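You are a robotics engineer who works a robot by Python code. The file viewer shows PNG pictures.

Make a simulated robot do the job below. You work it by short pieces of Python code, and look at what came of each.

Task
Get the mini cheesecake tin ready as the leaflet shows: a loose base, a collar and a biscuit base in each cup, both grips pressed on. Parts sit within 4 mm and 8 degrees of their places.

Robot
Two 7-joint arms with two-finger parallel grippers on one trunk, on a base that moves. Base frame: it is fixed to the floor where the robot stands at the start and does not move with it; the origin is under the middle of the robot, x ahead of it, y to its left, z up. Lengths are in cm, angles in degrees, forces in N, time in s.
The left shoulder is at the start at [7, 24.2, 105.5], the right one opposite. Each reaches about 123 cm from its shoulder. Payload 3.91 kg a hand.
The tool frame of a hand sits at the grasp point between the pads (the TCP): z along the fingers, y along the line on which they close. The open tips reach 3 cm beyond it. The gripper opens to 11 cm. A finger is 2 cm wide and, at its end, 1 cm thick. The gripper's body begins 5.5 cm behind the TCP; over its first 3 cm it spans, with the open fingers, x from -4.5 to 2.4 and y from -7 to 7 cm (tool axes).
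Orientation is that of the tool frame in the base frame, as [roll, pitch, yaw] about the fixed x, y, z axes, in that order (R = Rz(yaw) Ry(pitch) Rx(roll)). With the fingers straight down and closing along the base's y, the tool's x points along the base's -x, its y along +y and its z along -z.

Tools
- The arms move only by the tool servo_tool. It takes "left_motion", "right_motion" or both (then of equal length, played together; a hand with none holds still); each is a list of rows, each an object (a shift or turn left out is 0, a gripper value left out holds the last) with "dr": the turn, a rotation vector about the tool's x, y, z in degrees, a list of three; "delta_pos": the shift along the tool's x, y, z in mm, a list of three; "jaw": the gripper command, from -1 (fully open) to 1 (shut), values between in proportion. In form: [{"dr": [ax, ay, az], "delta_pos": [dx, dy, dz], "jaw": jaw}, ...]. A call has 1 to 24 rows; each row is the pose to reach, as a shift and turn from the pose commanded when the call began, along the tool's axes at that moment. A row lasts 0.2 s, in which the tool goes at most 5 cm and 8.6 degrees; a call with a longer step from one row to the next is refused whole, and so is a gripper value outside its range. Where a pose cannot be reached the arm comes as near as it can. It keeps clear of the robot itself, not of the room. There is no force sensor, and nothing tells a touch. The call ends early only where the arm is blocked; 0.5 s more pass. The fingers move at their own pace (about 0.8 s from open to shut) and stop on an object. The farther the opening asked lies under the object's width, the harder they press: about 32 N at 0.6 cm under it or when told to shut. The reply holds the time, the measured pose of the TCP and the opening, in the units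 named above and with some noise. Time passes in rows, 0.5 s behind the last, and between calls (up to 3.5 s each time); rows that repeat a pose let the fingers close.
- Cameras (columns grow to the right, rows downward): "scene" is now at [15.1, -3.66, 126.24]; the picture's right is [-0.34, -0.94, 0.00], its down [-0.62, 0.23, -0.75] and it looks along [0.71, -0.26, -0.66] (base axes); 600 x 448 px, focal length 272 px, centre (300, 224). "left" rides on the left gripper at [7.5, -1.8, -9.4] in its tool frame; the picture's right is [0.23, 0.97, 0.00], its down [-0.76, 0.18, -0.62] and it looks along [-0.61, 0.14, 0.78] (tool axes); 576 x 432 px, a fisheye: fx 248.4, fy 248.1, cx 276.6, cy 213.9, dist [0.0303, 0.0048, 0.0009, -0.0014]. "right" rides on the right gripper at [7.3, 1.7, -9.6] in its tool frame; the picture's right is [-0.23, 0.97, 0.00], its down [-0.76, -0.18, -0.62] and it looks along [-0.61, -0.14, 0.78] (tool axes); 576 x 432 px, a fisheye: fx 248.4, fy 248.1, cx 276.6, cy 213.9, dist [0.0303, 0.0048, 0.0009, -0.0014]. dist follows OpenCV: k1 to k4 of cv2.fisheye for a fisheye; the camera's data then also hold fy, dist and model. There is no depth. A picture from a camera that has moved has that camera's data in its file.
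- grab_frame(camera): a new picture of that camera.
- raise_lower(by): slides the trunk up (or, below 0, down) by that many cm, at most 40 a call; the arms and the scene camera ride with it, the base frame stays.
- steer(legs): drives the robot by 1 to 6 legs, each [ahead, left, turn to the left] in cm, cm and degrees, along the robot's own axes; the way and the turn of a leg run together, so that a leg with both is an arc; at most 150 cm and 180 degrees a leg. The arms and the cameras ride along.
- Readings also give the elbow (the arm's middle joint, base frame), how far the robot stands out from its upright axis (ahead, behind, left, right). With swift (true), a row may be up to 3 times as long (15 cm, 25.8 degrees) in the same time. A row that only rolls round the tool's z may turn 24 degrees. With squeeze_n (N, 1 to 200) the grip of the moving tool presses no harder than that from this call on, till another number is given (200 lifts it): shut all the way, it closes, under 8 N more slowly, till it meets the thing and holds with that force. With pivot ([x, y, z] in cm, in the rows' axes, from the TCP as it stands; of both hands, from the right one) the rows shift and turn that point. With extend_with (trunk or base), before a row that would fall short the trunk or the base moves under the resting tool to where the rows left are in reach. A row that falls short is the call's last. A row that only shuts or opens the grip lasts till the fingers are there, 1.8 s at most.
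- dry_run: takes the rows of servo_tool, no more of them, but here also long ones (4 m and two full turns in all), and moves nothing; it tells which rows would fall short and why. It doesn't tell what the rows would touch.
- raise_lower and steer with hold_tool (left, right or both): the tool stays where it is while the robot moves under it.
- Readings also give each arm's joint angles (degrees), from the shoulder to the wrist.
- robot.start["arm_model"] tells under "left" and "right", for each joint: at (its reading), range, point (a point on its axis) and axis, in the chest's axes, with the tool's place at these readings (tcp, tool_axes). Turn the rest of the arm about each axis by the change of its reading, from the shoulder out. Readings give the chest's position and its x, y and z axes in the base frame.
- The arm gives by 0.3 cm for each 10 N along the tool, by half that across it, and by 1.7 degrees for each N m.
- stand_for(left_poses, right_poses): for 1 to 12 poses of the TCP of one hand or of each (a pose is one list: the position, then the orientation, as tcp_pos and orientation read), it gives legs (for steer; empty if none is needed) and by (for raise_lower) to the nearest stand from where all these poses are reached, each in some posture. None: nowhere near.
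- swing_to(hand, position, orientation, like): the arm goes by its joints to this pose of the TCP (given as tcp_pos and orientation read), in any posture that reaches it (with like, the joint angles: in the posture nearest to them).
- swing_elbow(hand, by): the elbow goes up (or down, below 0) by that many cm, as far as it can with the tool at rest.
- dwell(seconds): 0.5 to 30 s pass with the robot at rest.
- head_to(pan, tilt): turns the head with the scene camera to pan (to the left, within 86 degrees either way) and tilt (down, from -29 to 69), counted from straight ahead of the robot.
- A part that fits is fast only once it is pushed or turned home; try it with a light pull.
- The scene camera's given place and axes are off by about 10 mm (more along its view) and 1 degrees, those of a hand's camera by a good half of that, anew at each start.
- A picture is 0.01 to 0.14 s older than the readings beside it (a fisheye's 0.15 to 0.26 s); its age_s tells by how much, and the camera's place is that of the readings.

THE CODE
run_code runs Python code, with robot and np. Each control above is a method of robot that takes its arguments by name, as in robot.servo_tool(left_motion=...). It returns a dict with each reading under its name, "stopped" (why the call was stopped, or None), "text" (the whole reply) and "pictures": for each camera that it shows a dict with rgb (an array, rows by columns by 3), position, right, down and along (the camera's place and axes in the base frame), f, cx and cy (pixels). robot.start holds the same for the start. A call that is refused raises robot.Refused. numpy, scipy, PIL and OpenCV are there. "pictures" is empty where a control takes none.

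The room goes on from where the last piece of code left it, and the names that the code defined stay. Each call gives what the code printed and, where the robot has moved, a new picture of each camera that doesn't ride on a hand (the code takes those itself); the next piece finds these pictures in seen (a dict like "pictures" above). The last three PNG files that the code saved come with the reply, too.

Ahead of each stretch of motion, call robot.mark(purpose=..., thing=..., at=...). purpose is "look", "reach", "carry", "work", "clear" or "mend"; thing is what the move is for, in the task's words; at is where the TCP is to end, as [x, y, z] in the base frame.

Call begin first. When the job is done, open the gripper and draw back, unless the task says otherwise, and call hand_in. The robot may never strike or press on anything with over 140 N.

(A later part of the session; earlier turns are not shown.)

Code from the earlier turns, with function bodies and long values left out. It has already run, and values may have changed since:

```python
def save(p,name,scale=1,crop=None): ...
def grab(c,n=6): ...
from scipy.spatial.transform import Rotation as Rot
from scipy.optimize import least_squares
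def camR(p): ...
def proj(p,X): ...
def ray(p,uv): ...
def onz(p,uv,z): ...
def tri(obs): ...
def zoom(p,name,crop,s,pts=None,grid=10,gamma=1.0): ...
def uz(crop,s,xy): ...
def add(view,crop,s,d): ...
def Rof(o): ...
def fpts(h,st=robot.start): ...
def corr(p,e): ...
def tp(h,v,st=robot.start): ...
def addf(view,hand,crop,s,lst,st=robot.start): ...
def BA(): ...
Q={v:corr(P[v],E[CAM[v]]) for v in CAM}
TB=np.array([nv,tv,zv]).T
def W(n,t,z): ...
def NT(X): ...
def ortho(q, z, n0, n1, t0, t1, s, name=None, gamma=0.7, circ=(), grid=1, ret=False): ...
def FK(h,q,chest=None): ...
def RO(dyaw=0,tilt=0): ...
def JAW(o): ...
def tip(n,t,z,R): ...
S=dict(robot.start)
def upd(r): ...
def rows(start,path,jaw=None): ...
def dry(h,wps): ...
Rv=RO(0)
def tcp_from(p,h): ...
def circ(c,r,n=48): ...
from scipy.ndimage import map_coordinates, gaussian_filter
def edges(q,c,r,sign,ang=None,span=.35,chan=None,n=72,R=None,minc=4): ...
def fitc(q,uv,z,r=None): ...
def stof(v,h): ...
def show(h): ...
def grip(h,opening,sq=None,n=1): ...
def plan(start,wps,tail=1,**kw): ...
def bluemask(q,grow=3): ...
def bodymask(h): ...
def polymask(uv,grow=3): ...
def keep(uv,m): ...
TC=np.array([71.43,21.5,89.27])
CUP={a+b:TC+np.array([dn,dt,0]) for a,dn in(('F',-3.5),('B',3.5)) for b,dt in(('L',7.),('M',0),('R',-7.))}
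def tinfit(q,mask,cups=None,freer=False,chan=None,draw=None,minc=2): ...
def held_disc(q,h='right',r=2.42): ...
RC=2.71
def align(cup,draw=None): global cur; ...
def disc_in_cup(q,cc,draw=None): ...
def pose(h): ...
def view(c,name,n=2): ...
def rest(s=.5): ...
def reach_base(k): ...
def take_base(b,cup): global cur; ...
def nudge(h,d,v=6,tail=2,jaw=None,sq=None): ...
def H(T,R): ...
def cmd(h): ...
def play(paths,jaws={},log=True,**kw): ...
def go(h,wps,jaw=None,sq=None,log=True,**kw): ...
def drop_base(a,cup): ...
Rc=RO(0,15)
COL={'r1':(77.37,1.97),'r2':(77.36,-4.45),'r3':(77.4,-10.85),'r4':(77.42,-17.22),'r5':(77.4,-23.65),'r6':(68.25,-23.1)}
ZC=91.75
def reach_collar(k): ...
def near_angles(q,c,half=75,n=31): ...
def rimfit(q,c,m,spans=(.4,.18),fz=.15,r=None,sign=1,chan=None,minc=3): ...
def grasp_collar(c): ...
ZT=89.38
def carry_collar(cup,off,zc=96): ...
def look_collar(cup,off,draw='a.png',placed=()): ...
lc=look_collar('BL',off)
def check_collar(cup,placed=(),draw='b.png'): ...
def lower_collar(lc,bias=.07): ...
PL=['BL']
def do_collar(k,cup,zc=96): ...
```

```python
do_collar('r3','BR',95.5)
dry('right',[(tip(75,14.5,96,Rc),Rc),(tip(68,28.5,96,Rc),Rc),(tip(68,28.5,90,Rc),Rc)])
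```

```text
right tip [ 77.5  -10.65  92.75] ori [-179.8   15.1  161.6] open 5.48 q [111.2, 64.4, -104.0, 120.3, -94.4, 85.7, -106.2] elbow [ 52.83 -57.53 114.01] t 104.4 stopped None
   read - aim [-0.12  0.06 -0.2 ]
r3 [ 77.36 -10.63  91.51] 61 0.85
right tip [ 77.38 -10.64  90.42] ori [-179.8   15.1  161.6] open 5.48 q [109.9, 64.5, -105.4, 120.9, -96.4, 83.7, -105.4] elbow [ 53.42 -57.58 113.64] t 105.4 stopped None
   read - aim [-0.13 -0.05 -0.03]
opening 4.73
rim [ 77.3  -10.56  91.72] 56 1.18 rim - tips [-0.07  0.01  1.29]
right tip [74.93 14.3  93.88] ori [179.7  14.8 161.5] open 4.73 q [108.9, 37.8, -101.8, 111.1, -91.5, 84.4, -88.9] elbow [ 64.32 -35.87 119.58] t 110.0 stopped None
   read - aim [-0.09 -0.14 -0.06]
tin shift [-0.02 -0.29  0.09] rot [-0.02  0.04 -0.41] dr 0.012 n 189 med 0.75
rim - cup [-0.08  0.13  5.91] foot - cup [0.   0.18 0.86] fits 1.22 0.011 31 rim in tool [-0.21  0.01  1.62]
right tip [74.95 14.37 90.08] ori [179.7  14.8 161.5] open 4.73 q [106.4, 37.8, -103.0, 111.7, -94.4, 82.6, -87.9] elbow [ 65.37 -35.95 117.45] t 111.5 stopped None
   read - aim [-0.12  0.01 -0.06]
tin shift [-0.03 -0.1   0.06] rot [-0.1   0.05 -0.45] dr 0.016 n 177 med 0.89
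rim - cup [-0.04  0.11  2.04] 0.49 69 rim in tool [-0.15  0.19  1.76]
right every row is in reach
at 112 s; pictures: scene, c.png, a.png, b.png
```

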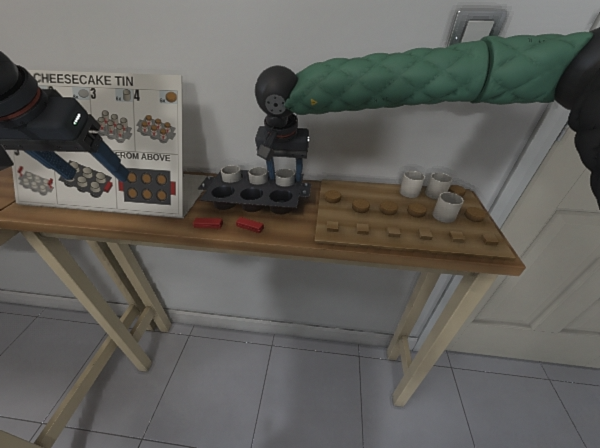

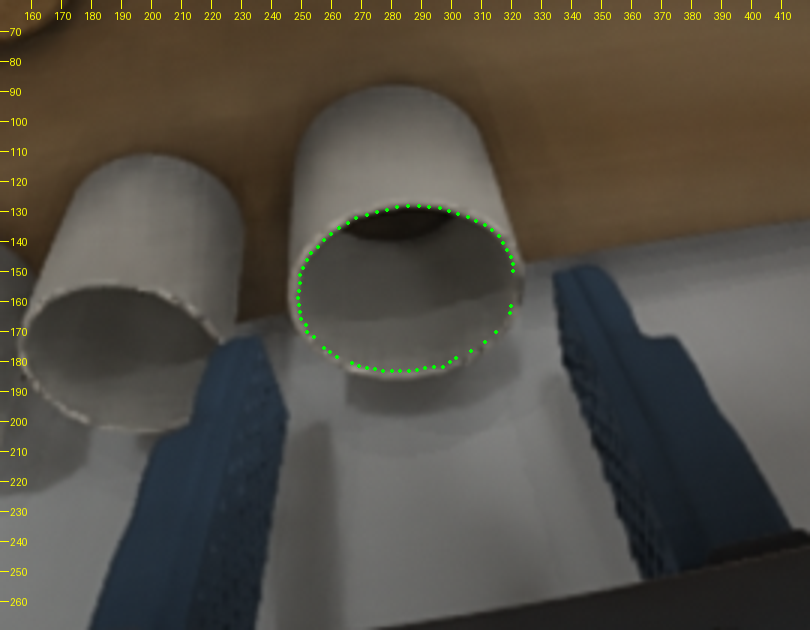

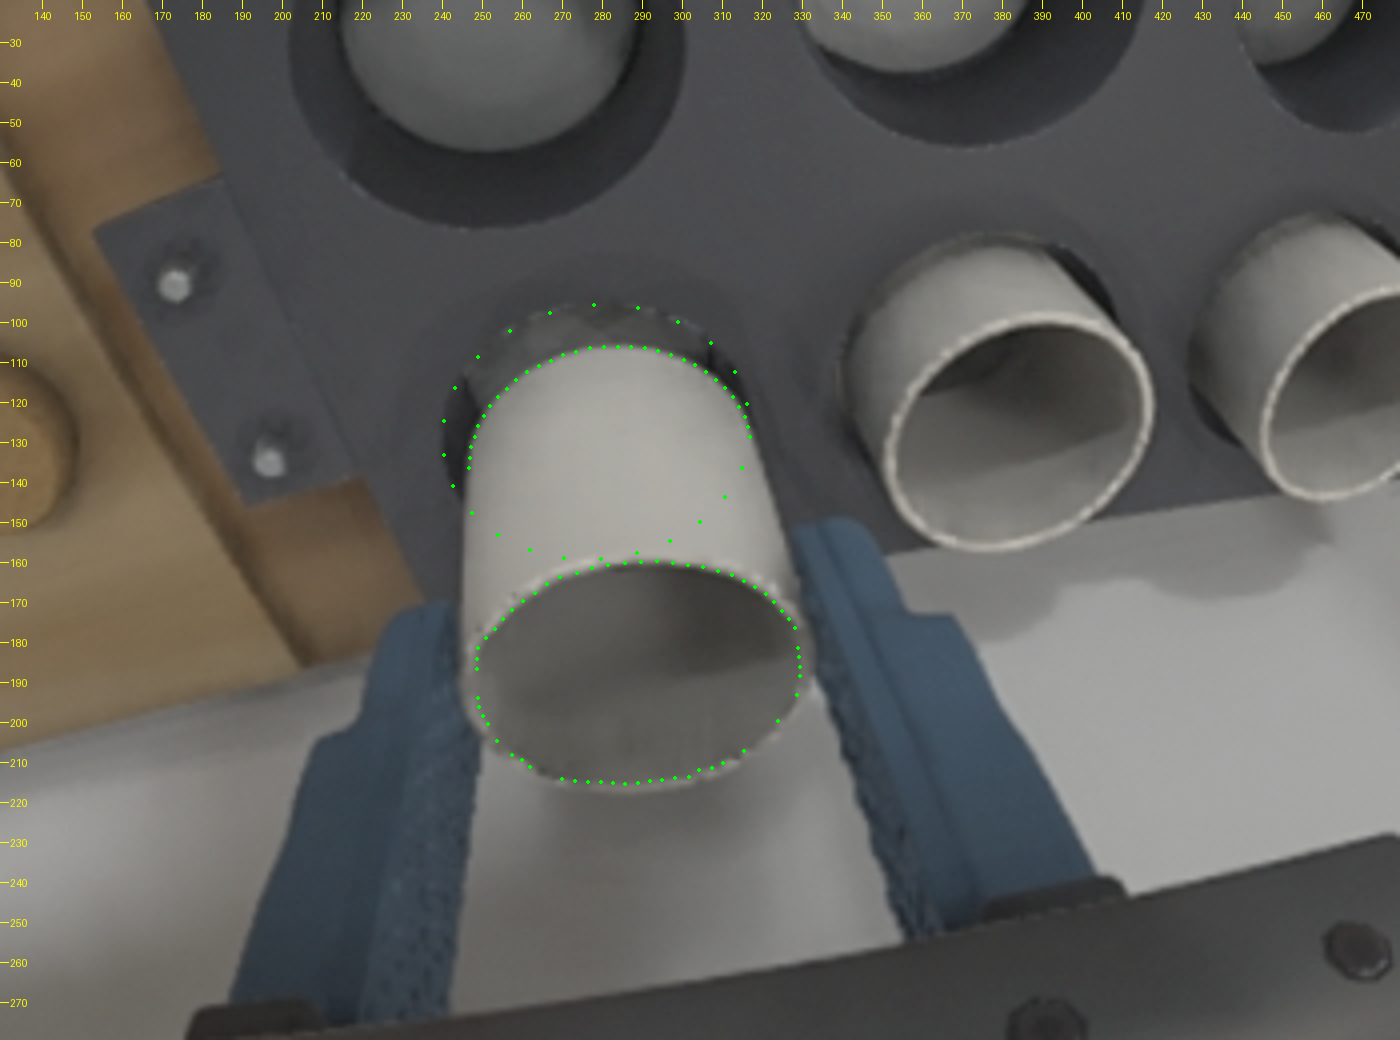

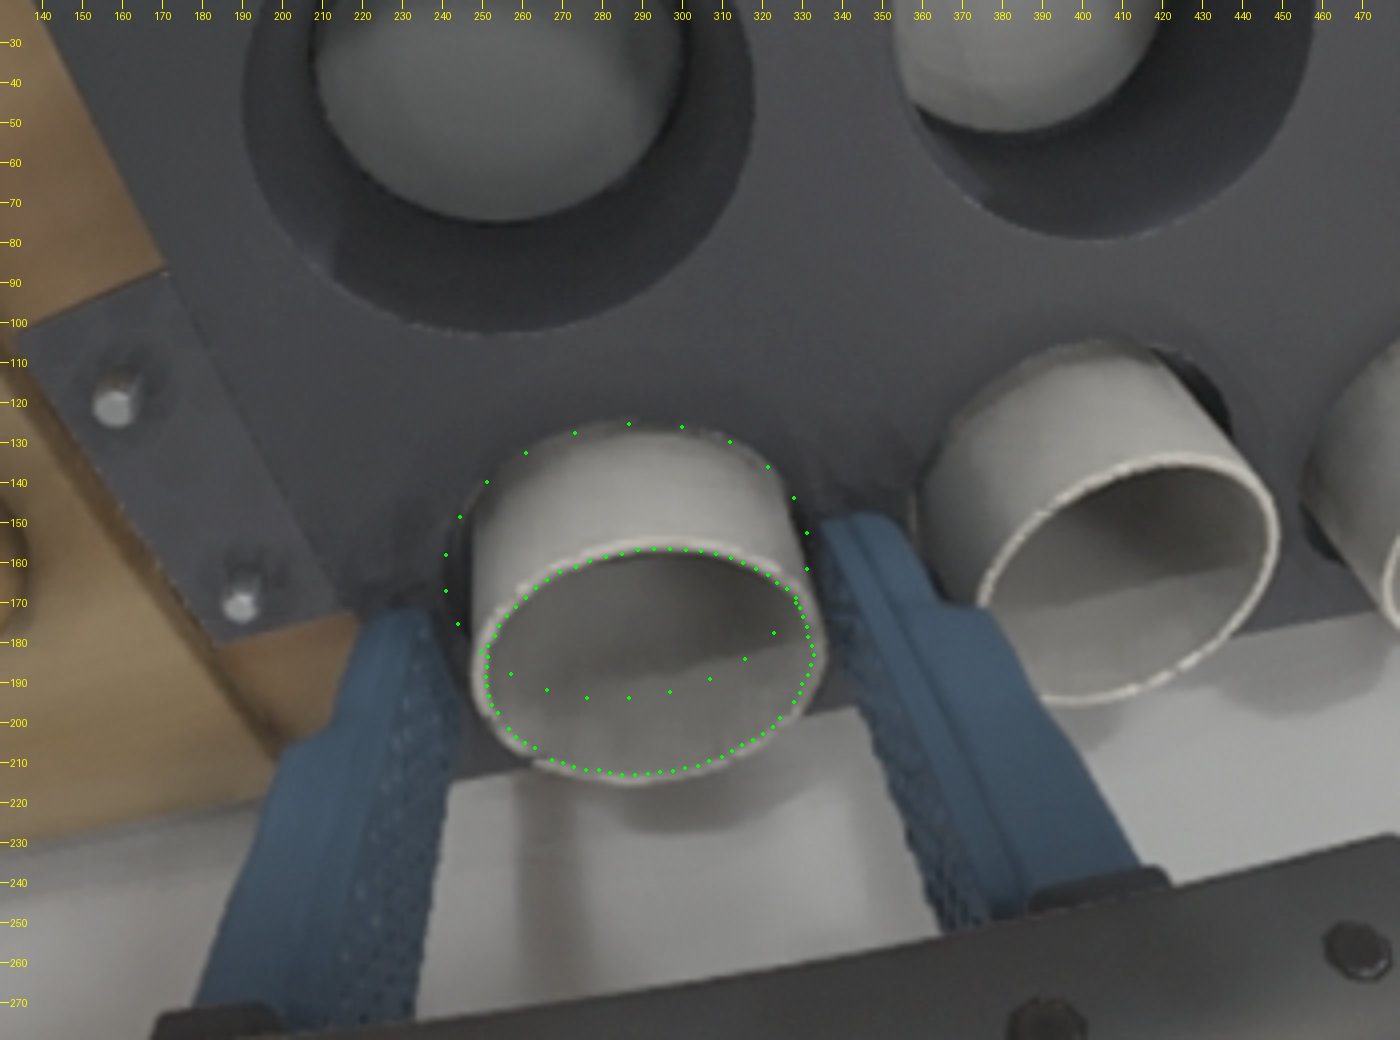

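```python
def ledges(q,A,B,out,chan,sign,span=.35,n=30,minc=2):
    g=q['rgb'].astype(float)@np.array(chan,float);rs=np.linspace(-span,span,57);o=[]
    for f in np.linspace(0,1,n):
        uv=proj(q,A+(B-A)*f+rs[:,None]*out)
        if uv.min()<2 or uv[:,0].max()>573 or uv[:,1].max()>429 or np.hypot(*(uv[28]-[276.6,213.9]))>278: continue
        v=map_coordinates(g,[uv[:,1],uv[:,0]],order=1);px=np.linalg.norm(uv[-1]-uv[0])/56
        dv=gaussian_filter(v,.6/px,order=1,mode='nearest')/px;dv=np.abs(dv) if sign==0 else dv*sign
        i=np.argmax(dv)
        if 2<i<54 and dv[i]>minc:
            w=np.clip(dv-.6*dv[i],0,None);w[np.abs(np.arange(57)-i)>2/px]=0
            k=(w*np.arange(57)).sum()/w.sum();o.append([np.interp(k,np.arange(57),uv[:,j]) for j in(0,1)])
    return np.array(o).reshape(-1,2)
LINES=[((-7.5,-11),(-7.5,11),(-1,0)),((-7.4,11.1),(-3.2,11.1),(0,1)),((-7.4,-11.1),(-3.2,-11.1),(0,-1)),((3.2,11.1),(7.4,11.1),(0,1)),((3.2,-11.1),(7.4,-11.1),(0,-1))]
def tinfit(q,mask,cups=None,freer=False,chan=None,draw=None,minc=2,lines=True,ret=False):
    x=np.zeros(7);x[:3]=[.03,-.08,.1];ctr=W(*TC)
    def mod(x):
        R=Rot.from_rotvec(np.radians(x[3:6])).as_matrix();o=ctr+TB@x[:3]
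        return {k:R@(W(*CUP[k])-ctr)+o for k in CUP},R,o
    for span in(.45,.22,.18):
        C,R,o=mod(x)
        ED={k:keep(edges(q,C[k],RC+x[6],1,span=span,minc=minc,chan=chan),mask) for k in (cups or CUP)}
        ED={k:(uv,ray(q,uv)) for k,uv in ED.items() if len(uv)>3}
        LE=[]
        if lines:
            for A,B,d in LINES:
                uv=keep(ledges(q,o+R@W(*A,0),o+R@W(*B,0),R@W(*d,0),(1,0,-1),1,span=span,n=int(np.hypot(A[0]-B[0],A[1]-B[1])*3)),mask)
                if len(uv)>2: LE.append((W(*A,0),W(*d,0),uv,ray(q,uv)))
        def f(x):
            C,R,o=mod(x);r=[]
            for k,(uv,d) in ED.items():
                t=((C[k]-q['position'])@R[:,2])/(d@R[:,2]);p=q['position']+d*t[:,None]
                r.append((np.linalg.norm(p-C[k],axis=1)-RC-x[6])/.02*15/t)
            for A,dd,uv,d in LE:
                t=((o-q['position'])@R[:,2])/(d@R[:,2]);p=q['position']+d*t[:,None]
                r.append((p-o-R@A)@(R@dd)/.03*15/t)
            return np.concatenate(r)
        s=least_squares(lambda x:np.r_[np.arcsinh(f(x)),(x[3:6]-[.2,-.1,-.3])/.1,x[6]/(.1 if freer else .004)],x);x=s.x
    e=f(x);C,R,o=mod(x);nl=sum(len(l[2]) for l in LE)
    print('tin shift',x[:3],'rot',x[3:6],'dr %.3f'%x[6],'n',len(e)-nl,nl,'med %.2f'%np.median(np.abs(e)),'line res',[round(float(np.median((onz(q,l[2],o[2])-o-R@l[0])@(R@l[1]))),2) for l in LE] if ret else '')
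    if draw: zoom(q,draw,(60,0,520,290),3,np.vstack([uv for uv,d in ED.values()]+[l[2] for l in LE])[np.abs(e)<3],gamma=.6)
    return (C,R,o) if ret else C
for v in('r6','rel_FM','rel_FL'):
    q=Q[v];mm=bluemask(q)|bodymask('right');tinfit(q,mm,lines=False);tinfit(q,mm,ret=True,draw='a.png')
```

```text
tin shift [ 0.11 -0.11 -0.05] rot [ 0.04 -0.35 -0.27] dr 0.009 n 278 0 med 0.64 line res 
tin shift [ 0.06 -0.12 -0.01] rot [-0.13 -0.39 -0.39] dr -0.000 n 276 82 med 1.08 line res [0.07, -0.02, 0.02, 0.08, 0.04]
tin shift [-0.02 -0.04  0.14] rot [ 0.19 -0.13 -0.32] dr 0.006 n 195 0 med 0.75 line res 
tin shift [-0.1  -0.05  0.2 ] rot [ 0.19 -0.35 -0.28] dr -0.006 n 193 93 med 1.00 line res [0.03, 0.05, -0.06, 0.05]
tin shift [-0.03 -0.11  0.17] rot [ 0.2  -0.16 -0.28] dr 0.007 n 253 0 med 0.69 line res 
tin shift [-0.1  -0.08  0.23] rot [ 0.33 -0.41 -0.16] dr -0.003 n 251 93 med 1.22 line res [0.06, 0.06, -0.14, 0.05, -0.08]
at 112 s; pictures: a.png
```

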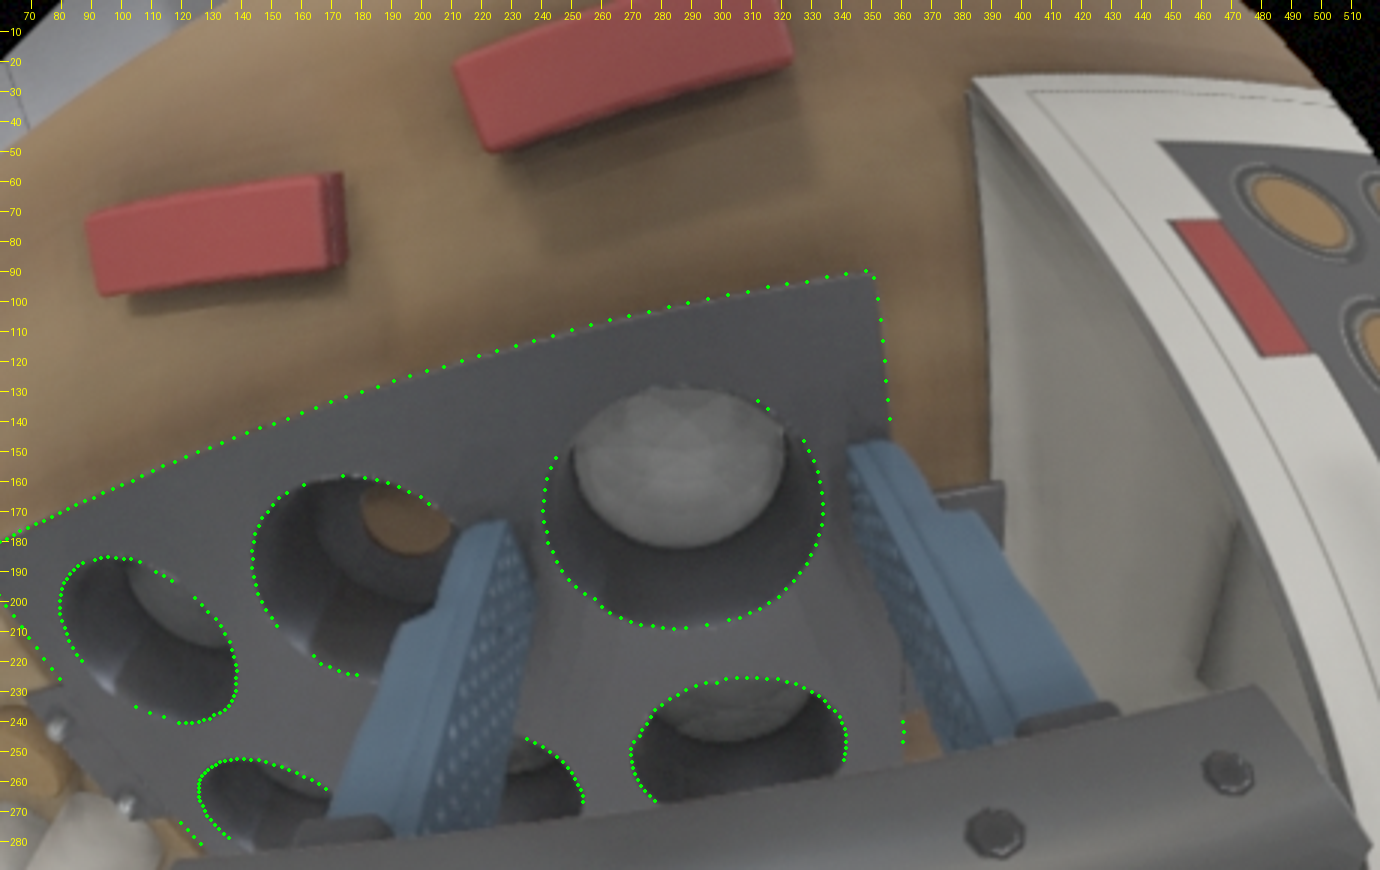

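```python
LINES=[((-7.63,-11),(-7.63,11),(-1,0)),((-7.4,11.12),(-3.2,11.12),(0,1)),((-7.4,-11.12),(-3.2,-11.12),(0,-1)),((3.2,11.12),(7.4,11.12),(0,1)),((3.2,-11.12),(7.4,-11.12),(0,-1))]
for v in('r6','rel_FM','rel_FL'):
    q=Q[v];tinfit(q,bluemask(q)|bodymask('right'),ret=True)
COL.update(r4=(77.42,-17.05),r5=(77.42,-23.5))
do_collar('r4','FL',96)
```

```text
tin shift [ 0.12 -0.11 -0.05] rot [ 0.11 -0.28 -0.22] dr 0.010 n 278 81 med 0.56 line res [-0.0, 0.04, 0.01, 0.11, 0.05]
tin shift [-0.01 -0.05  0.14] rot [ 0.31  0.08 -0.25] dr 0.005 n 195 93 med 0.59 line res [-0.02, 0.08, -0.02, 0.07]
tin shift [-0.02 -0.11  0.17] rot [ 0.16 -0.05 -0.34] dr 0.008 n 252 93 med 0.53 line res [-0.01, 0.07, -0.04, 0.08, -0.03]
right tip [ 77.58 -16.97  92.9 ] ori [179.7  14.7 161.5] open 5.52 q [111.5, 71.3, -104.0, 121.2, -94.8, 85.9, -112.0] elbow [ 48.84 -61.92 112.44] t 115.9 stopped None
   read - aim [ 0.03  0.07 -0.05]
r4 [ 77.35 -17.03  91.78] 64 0.89
right tip [ 77.47 -17.12  90.42] ori [179.7  14.7 161.5] open 5.52 q [109.5, 71.6, -104.5, 121.8, -96.7, 84.2, -111.3] elbow [ 48.77 -62.04 111.45] t 116.9 stopped None
   read - aim [-0.01 -0.15 -0.03]
opening 4.73
rim [ 77.28 -17.09  91.75] 55 0.85 rim - tips [-0.18  0.02  1.29]
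right tip [68.15 28.43 93.95] ori [-179.9   15.2  161.6] open 4.73 q [108.1, 22.5, -99.8, 106.0, -90.0, 85.6, -78.9] elbow [ 65.98 -21.71 121.03] t 122.8 stopped None
   read - aim [0.01 0.02 0.01]
tin shift [-0.01 -0.06  0.1 ] rot [ 0.39  0.01 -0.2 ] dr 0.004 n 167 90 med 0.52 line res 
rim - cup [ 0.02 -0.01  5.83] foot - cup [ 0.14 -0.01  0.78] fits 0.59 0.012 31 rim in tool [-0.16  0.01  1.71]
right tip [68.2  28.41 90.16] ori [-179.7   15.1  161.6] open 4.73 q [106.4, 22.2, -101.8, 106.6, -92.3, 83.6, -77.6] elbow [ 66.87 -21.19 119.58] t 124.2 stopped None
   read - aim [ 0.13 -0.07 -0.07]
tin shift [ 0.05 -0.13  0.06] rot [ 0.24  0.07 -0.26] dr 0.001 n 151 93 med 0.77 line res 
rim - cup [0.   0.01 2.06] 0.61 66 rim in tool [-0.17 -0.02  1.69]
at 125 s; pictures: scene, c.png, a.png, b.png
```

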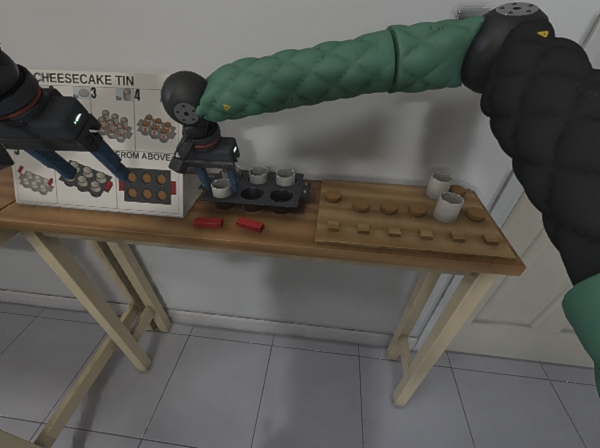

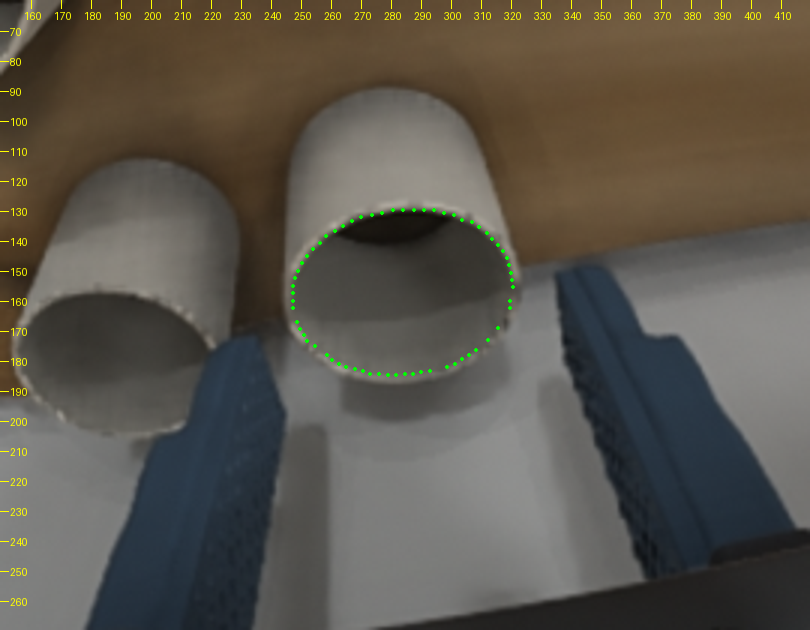

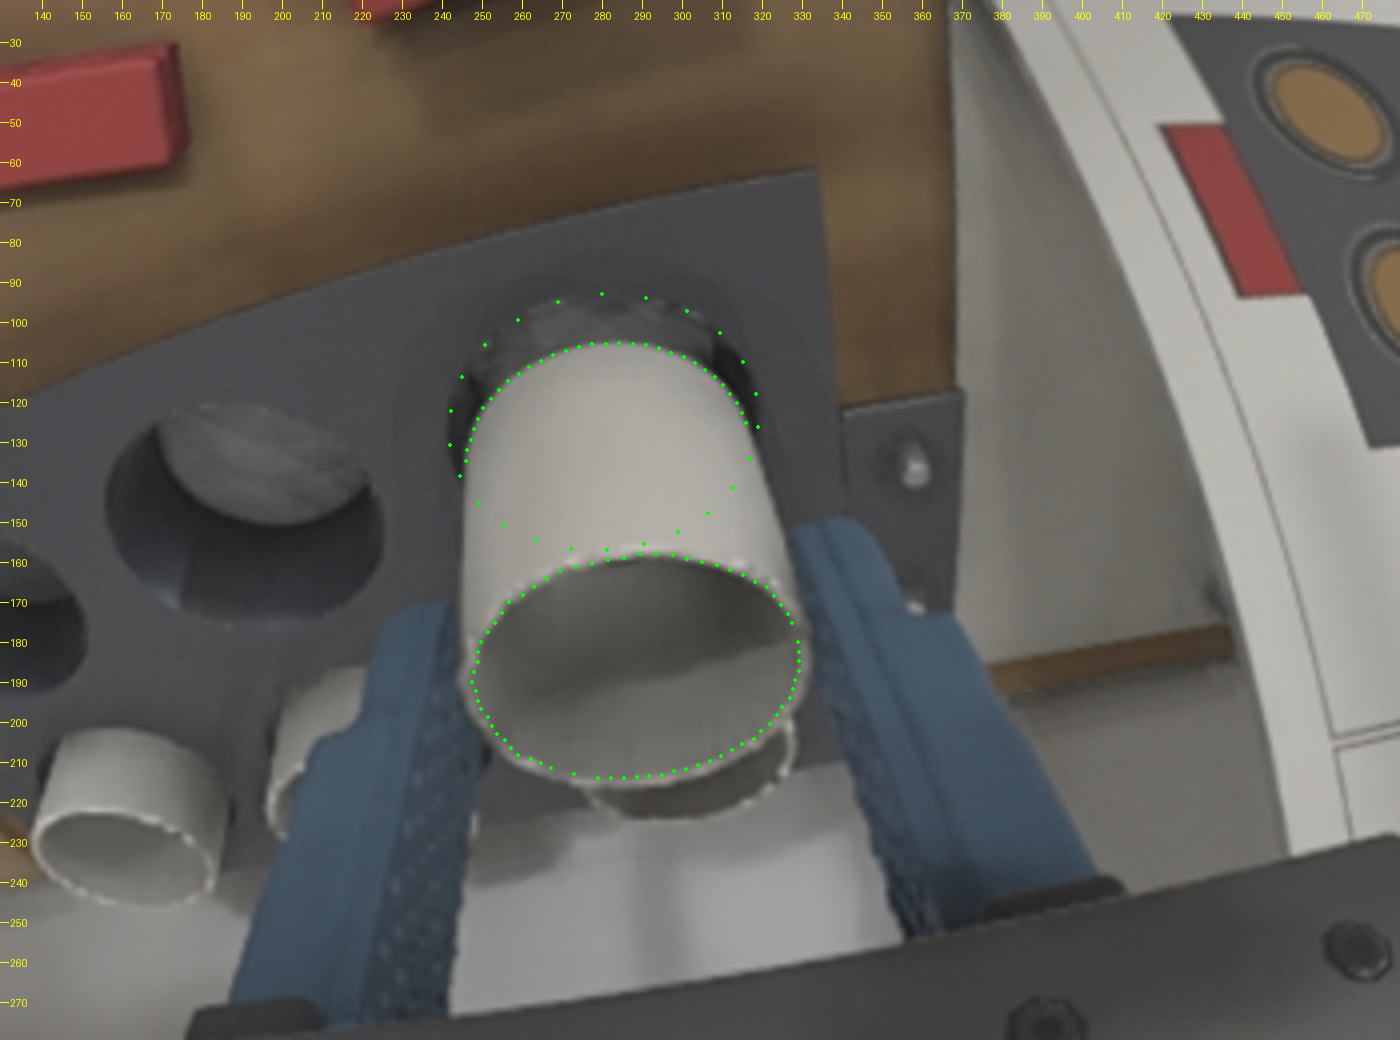

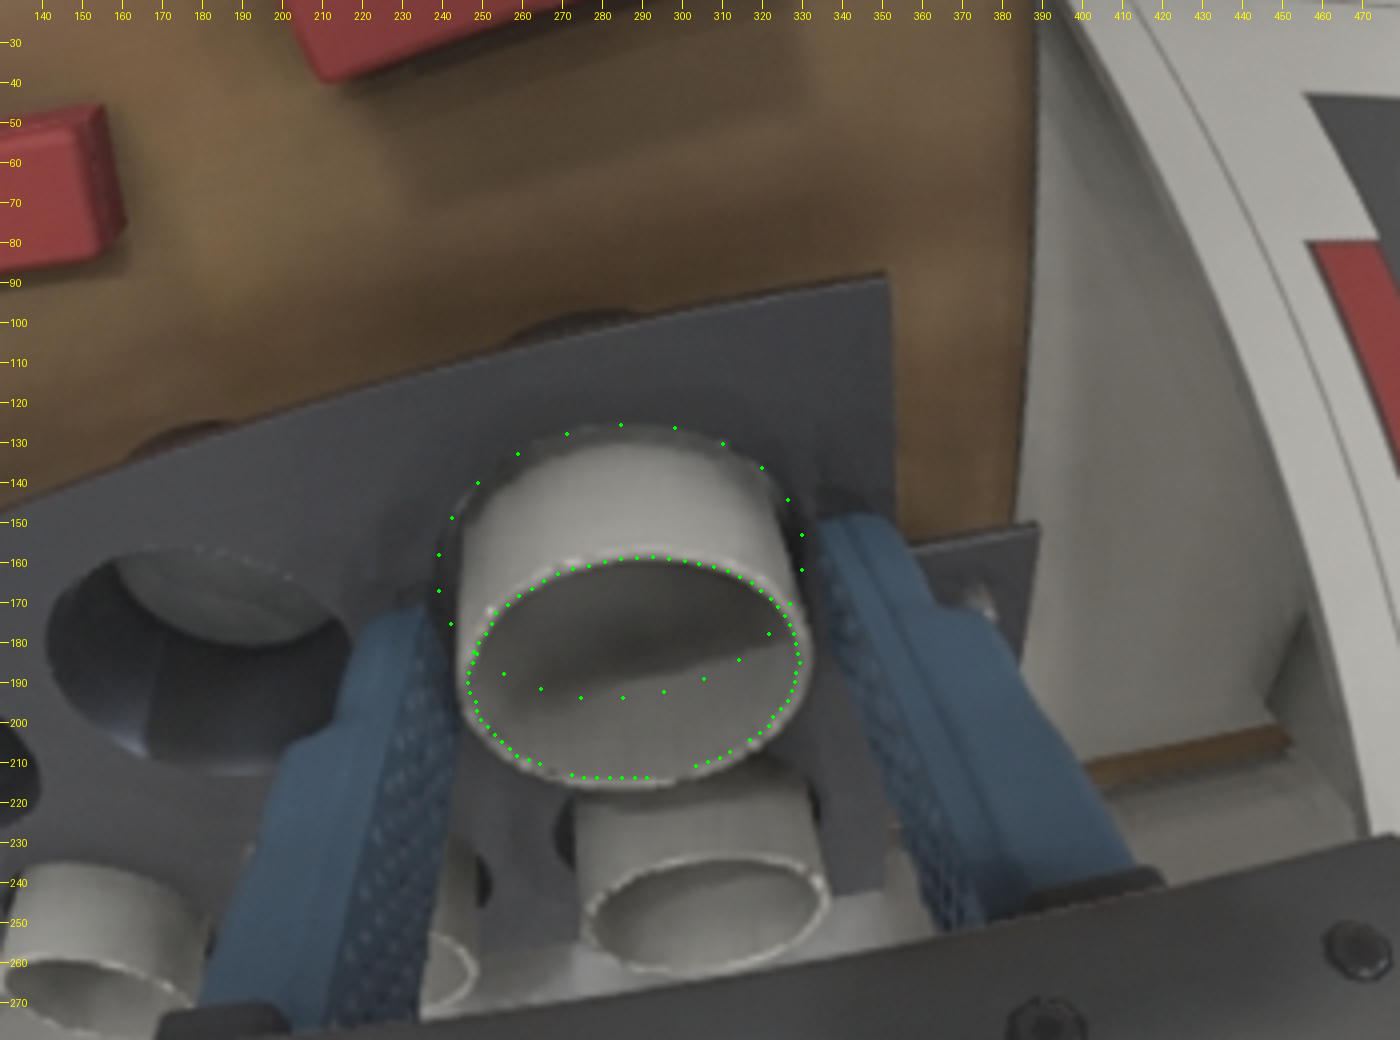

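```python
do_collar('r5','FM',96)
do_collar('r6','FR',95.5)
```

```text
right tip [ 77.66 -23.47  92.95] ori [-179.8   15.   161.6] open 5.42 q [114.9, 77.6, -106.3, 121.3, -95.0, 86.9, -118.4] elbow [ 44.23 -65.69 110.59] t 129.5 stopped None
   read - aim [0.09 0.04 0.  ]
r5 [ 77.36 -23.44  91.68] 65 0.70
right tip [ 77.32 -23.39  90.34] ori [-179.7   15.   161.6] open 5.42 q [112.7, 77.8, -106.9, 121.9, -96.9, 84.9, -117.7] elbow [ 44.18 -65.64 109.82] t 130.5 stopped None
   read - aim [-0.19  0.02 -0.11]
opening 4.79
rim [ 77.22 -23.36  91.72] 59 0.68 rim - tips [-0.12  0.03  1.33]
right tip [68.04 21.47 93.98] ori [-179.9   14.9  161.6] open 4.79 q [109.7, 29.8, -101.0, 112.8, -89.8, 85.2, -79.6] elbow [ 65.53 -28.66 120.94] t 136.0 stopped None
   read - aim [-0.03  0.06  0.09]
tin shift [ 0.01 -0.19  0.2 ] rot [ 0.33 -0.18 -0.29] dr 0.003 n 109 105 med 0.44 line res 
rim - cup [-0.04  0.16  5.87] foot - cup [0.05 0.17 0.82] fits 0.46 0.010 31 rim in tool [-0.21  0.01  1.66]
right tip [68.13 21.24 90.13] ori [-179.9   14.9  161.6] open 4.79 q [107.3, 29.8, -102.3, 113.5, -92.7, 83.7, -78.4] elbow [ 66.12 -28.38 119.15] t 137.5 stopped None
   read - aim [ 0.05 -0.09 -0.04]
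tin shift [-0.04 -0.1   0.02] rot [ 0.34 -0.07 -0.26] dr -0.001 n 101 95 med 0.71 line res 
rim - cup [ 0.05 -0.14  2.1 ] 0.67 68 rim in tool [-0.15 -0.    1.71]
right tip [ 68.3  -23.14  92.88] ori [180.   14.9 161.6] open 5.57 q [120.7, 82.3, -109.1, 132.6, -93.6, 90.0, -112.1] elbow [ 40.37 -68.2  109.24] t 142.7 stopped None
   read - aim [-0.05 -0.02 -0.07]
r6 [ 68.12 -23.07  91.68] 70 0.50
right tip [ 68.15 -23.11  90.44] ori [-180.    15.1  161.6] open 5.57 q [118.2, 82.9, -109.9, 133.5, -96.4, 87.9, -111.4] elbow [ 40.01 -68.48 108.24] t 143.7 stopped None
   read - aim [-0.13 -0.08 -0.01]
opening 4.74
rim [ 68.04 -23.03  91.74] 53 0.99 rim - tips [-0.14  0.03  1.27]
right tip [68.21 14.37 93.91] ori [-180.    15.   161.6] open 4.74 q [114.0, 37.0, -104.9, 118.5, -88.6, 83.0, -81.6] elbow [ 63.5  -35.35 122.49] t 148.9 stopped None
   read - aim [ 0.11 -0.04 -0.05]
tin shift [ 0.06 -0.08  0.14] rot [ 0.17 -0.02 -0.25] dr 0.005 n 88 83 med 0.43 line res 
rim - cup [ 0.09 -0.05  5.81] foot - cup [ 0.19 -0.03  0.76] fits 0.74 0.009 31 rim in tool [-0.19  0.02  1.71]
right tip [68.02 14.5  90.21] ori [-180.    15.1  161.6] open 4.74 q [112.0, 36.6, -106.7, 119.3, -91.7, 81.0, -79.9] elbow [ 63.95 -35.17 120.95] t 150.2 stopped None
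   read - aim [ 0.03 -0.03 -0.06]
tin shift [ 0.04 -0.1   0.12] rot [ 0.19 -0.16 -0.27] dr 0.005 n 86 77 med 0.82 line res 
rim - cup [-0.01  0.07  2.06] 0.46 70 rim in tool [-0.18  0.02  1.78]
at 151 s; pictures: scene, c.png, a.png, b.png
```

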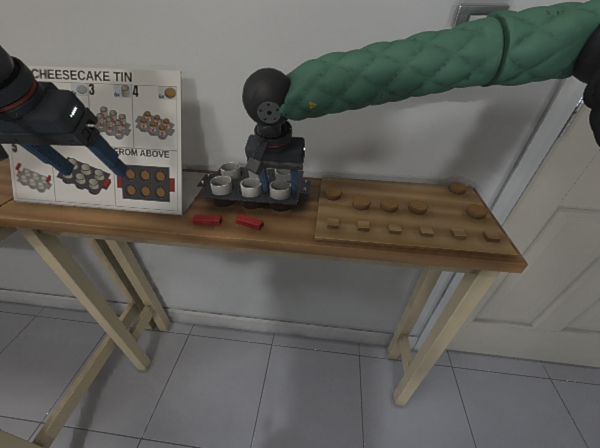

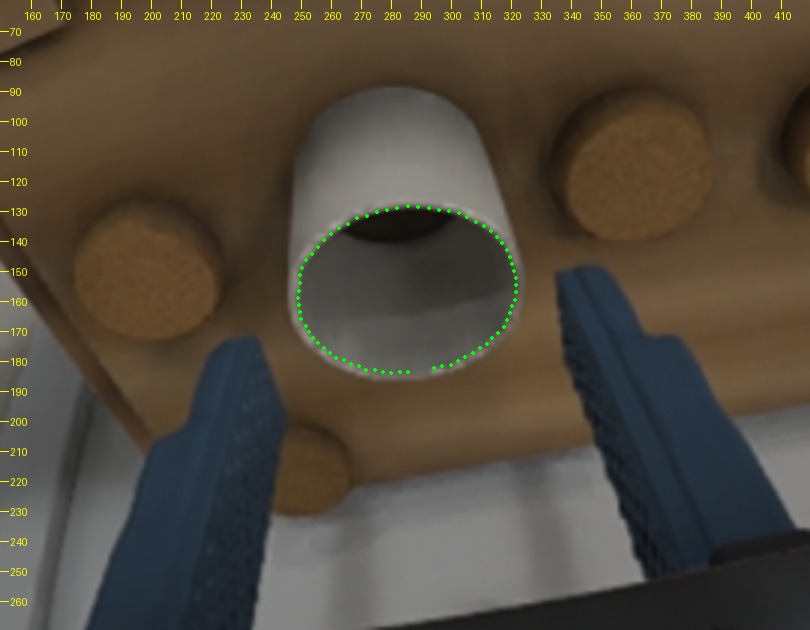

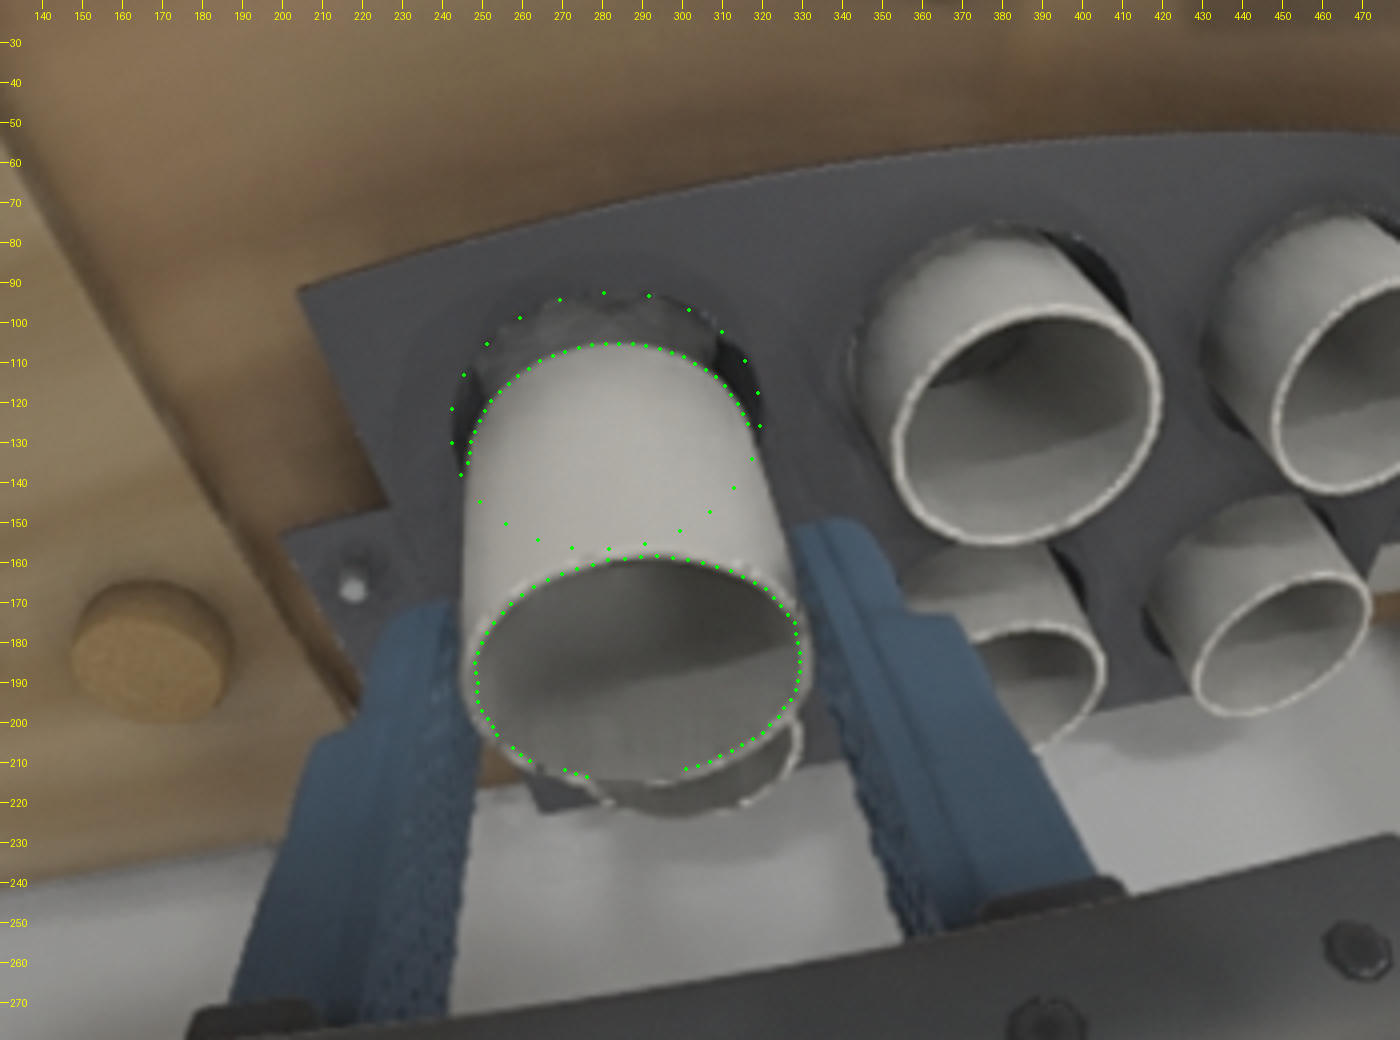

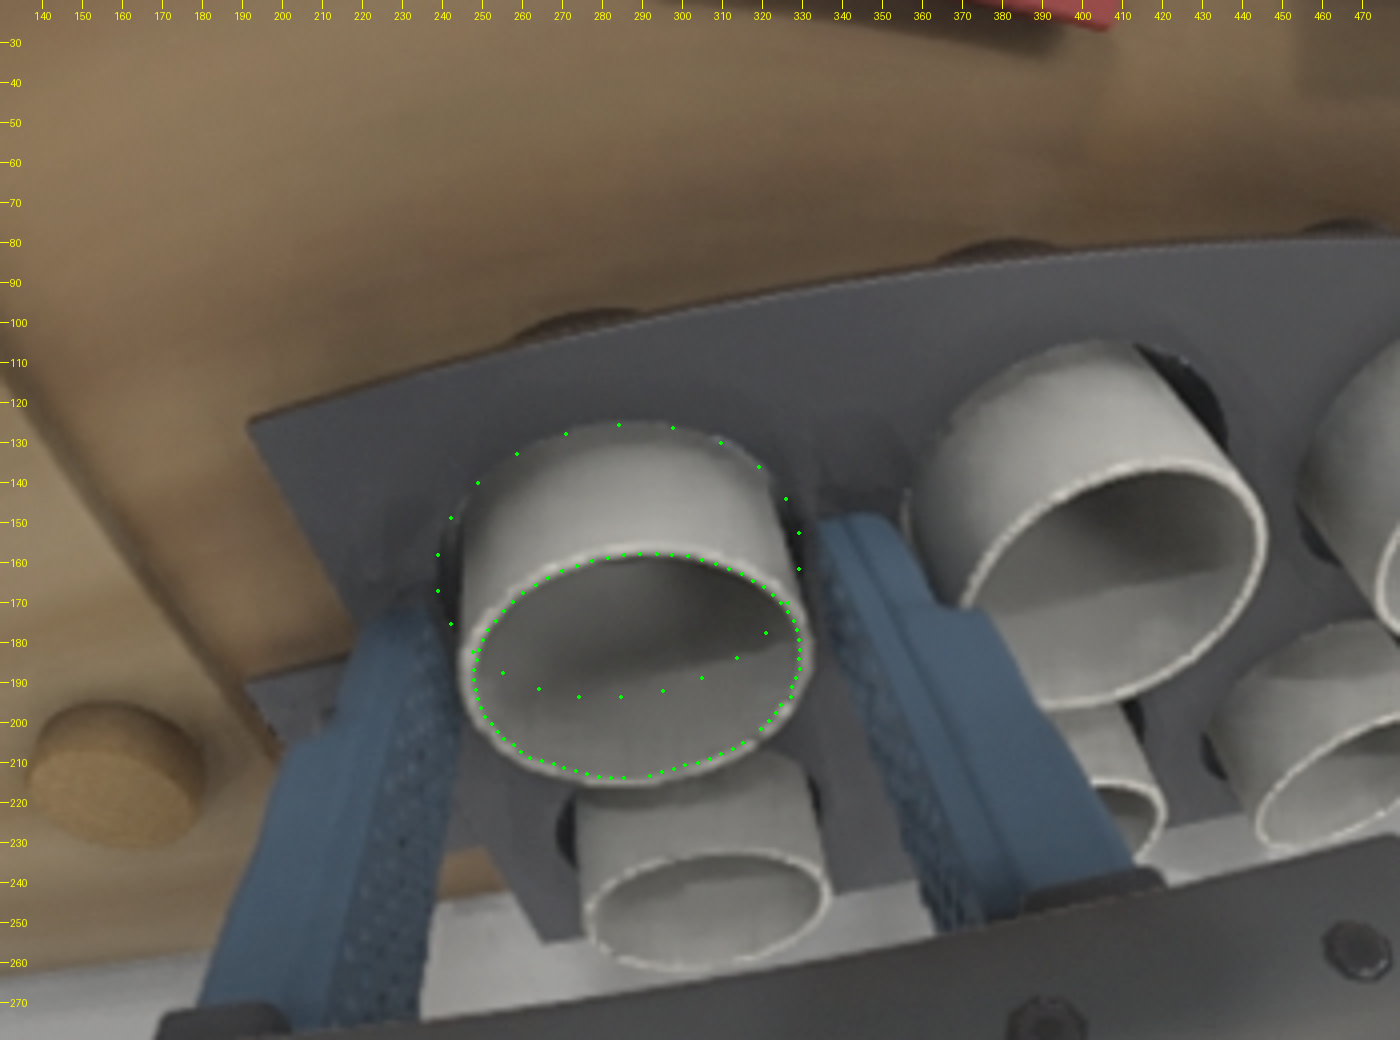

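```python
BIS={'k1':(71.85,2.33),'k2':(68.95,-4.35),'k3':(68.9,-10.68),'k4':(68.88,-17.08),'k5':(68.8,-29.85),'k6':(78.5,-28.95)}
ZB=88.0
def reach_bis(k,Rk=None):
    Rk=Rv if Rk is None else Rk
    n,t=BIS[k];T,R=cmd('right');a=NT(T+3*R[:,2])
    robot.mark(purpose="reach",thing="biscuit base",at=list(tip(n,t,ZB-.55,Rk)))
    go('right',[(tip(a[0],a[1],94.3,R),R),(tip(n-.3,min(t+2,6),94,Rk),Rk),(tip(n,t,ZB+1.2,Rk),Rk)],jaw=lambda u:JAW(5.2) if u>.9 else None,v=22,blend=2.5,tail=2)
    return view('right','bis_'+k,4)
q=reach_bis('k1')
zoom(q,'a.png',(180,70,400,240),6,proj(q,np.vstack([circ(W(*BIS[k],ZB),2.0,16) for k in('k1','k2')])),gamma=.8)
```

```text
right tip [71.89  2.31 89.12] ori [-179.9    0.   161.5] open 5.24 q [109.6, 50.3, -105.8, 116.0, -79.5, 83.9, -98.1] elbow [ 60.58 -46.68 116.43] t 153.9 stopped None
   read - aim [ 0.04 -0.02 -0.08]
at 154 s; pictures: scene, a.png
```

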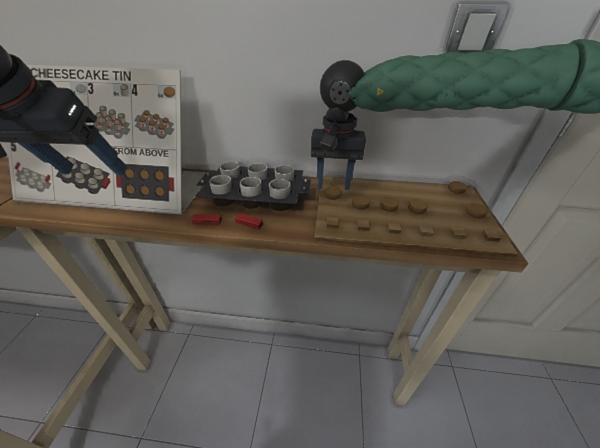

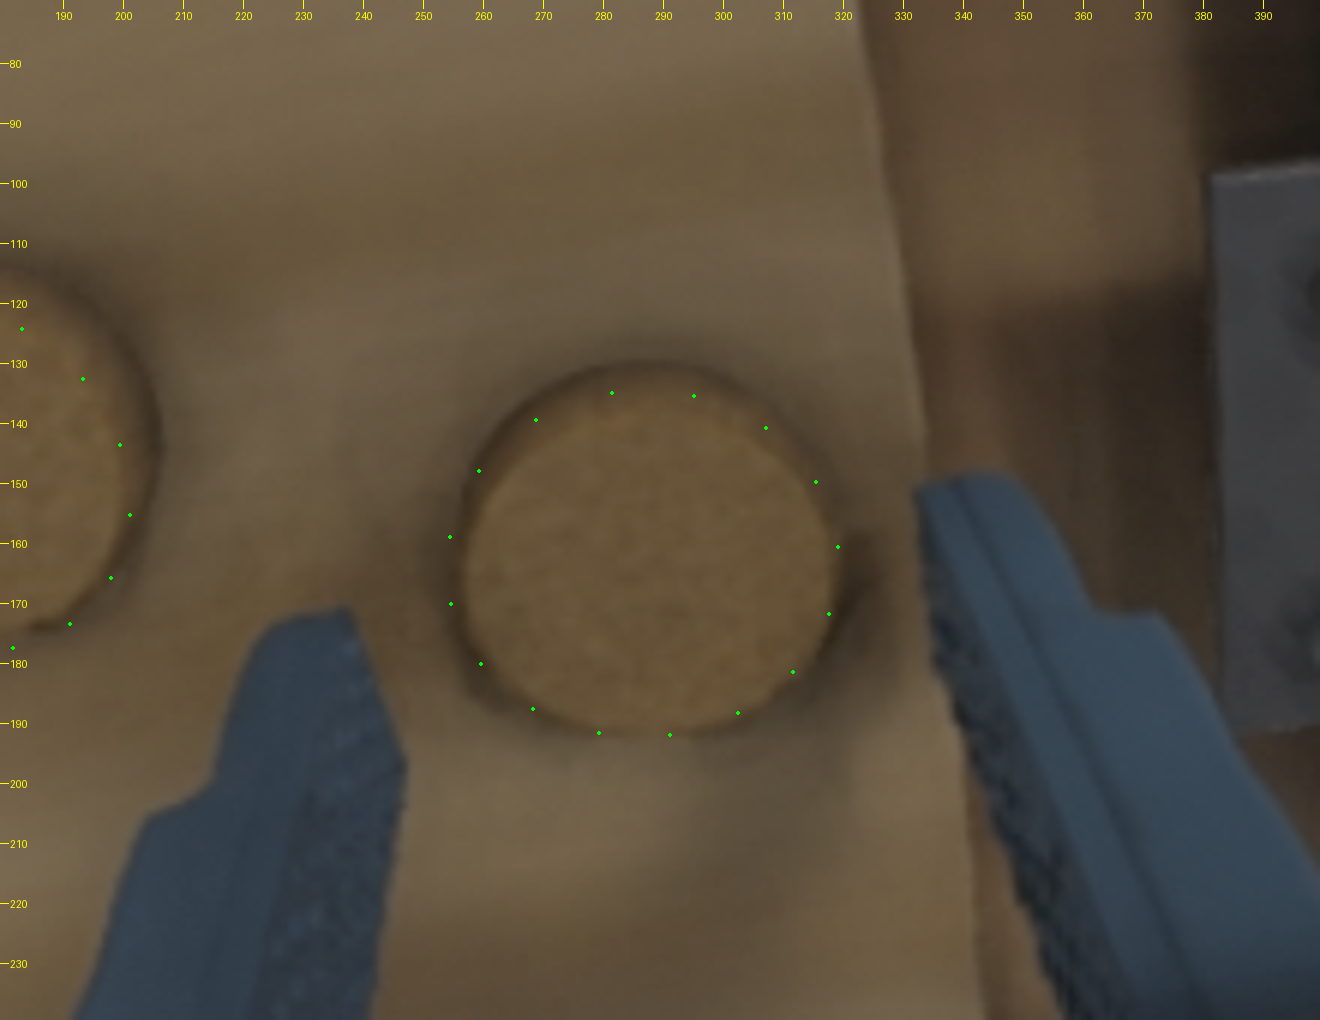

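```python
def bis_on_board(q,k):
    c=W(*BIS[k],ZB);m=bluemask(q,2)|bodymask('right')
    for sp in(.4,.2):
        uv=keep(edges(q,c,1.95,-1,span=sp,chan=(1,0,-1),minc=1),m);c,r,e,ok=fitc(q,uv,ZB)
    print(k,NT(c),'r %.2f e %.3f'%(r,e),ok.sum());zoom(q,'c.png',(180,70,400,240),4,uv[ok],gamma=.8)
    assert np.abs(NT(c)[:2]-BIS[k]).max()<.4 and ok.sum()>35 and 1.8<r<2.1
    return NT(c)
b=bis_on_board(q,'k1')
def grasp_bis(b,Rk=None,depth=.6):
    Rk=Rv if Rk is None else Rk
    T,R=cmd('right');b=np.array(b);b[:2]-=.5*NT(pose('right')[0]-T)[:2]
    go('right',[(tip(b[0],b[1],ZB-depth,Rk),Rk)],v=7,tail=0)
    grip('right',0,6,n=2);print('opening',S['right_opening'])
    q=view('right','bisg',3);T,R=pose('right');c=W(b[0],b[1],ZB)
    for sp in(.4,.2):
        uv=keep(edges(q,c,1.95,-1,span=sp,chan=(1,0,-1),minc=1),bluemask(q,1));c,r,e,ok=fitc(q,uv,ZB)
    print('held',NT(c),'r %.2f e %.3f'%(r,e),ok.sum(),'top - tips',NT(c-T-3*R[:,2]));zoom(q,'a.png',(180,70,400,240),6,uv[ok],gamma=.8)
    return R.T@(c-T)
off=grasp_bis(b)
```

```text
k1 [71.94  2.38 88.  ] r 1.92 e 0.021 59
right tip [71.86  2.37 87.4 ] ori [-179.9    0.1  161.6] open 5.24 q [108.7, 50.1, -106.8, 116.2, -80.8, 82.5, -97.8] elbow [ 60.64 -46.78 115.69] t 154.9 stopped None
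   read - aim [-0.06 -0.02  0.  ]
opening 3.97
held [71.79  2.48 88.  ] r 2.00 e 0.022 62 top - tips [-0.06  0.06  0.6 ]
at 157 s; pictures: scene, c.png, a.png
```

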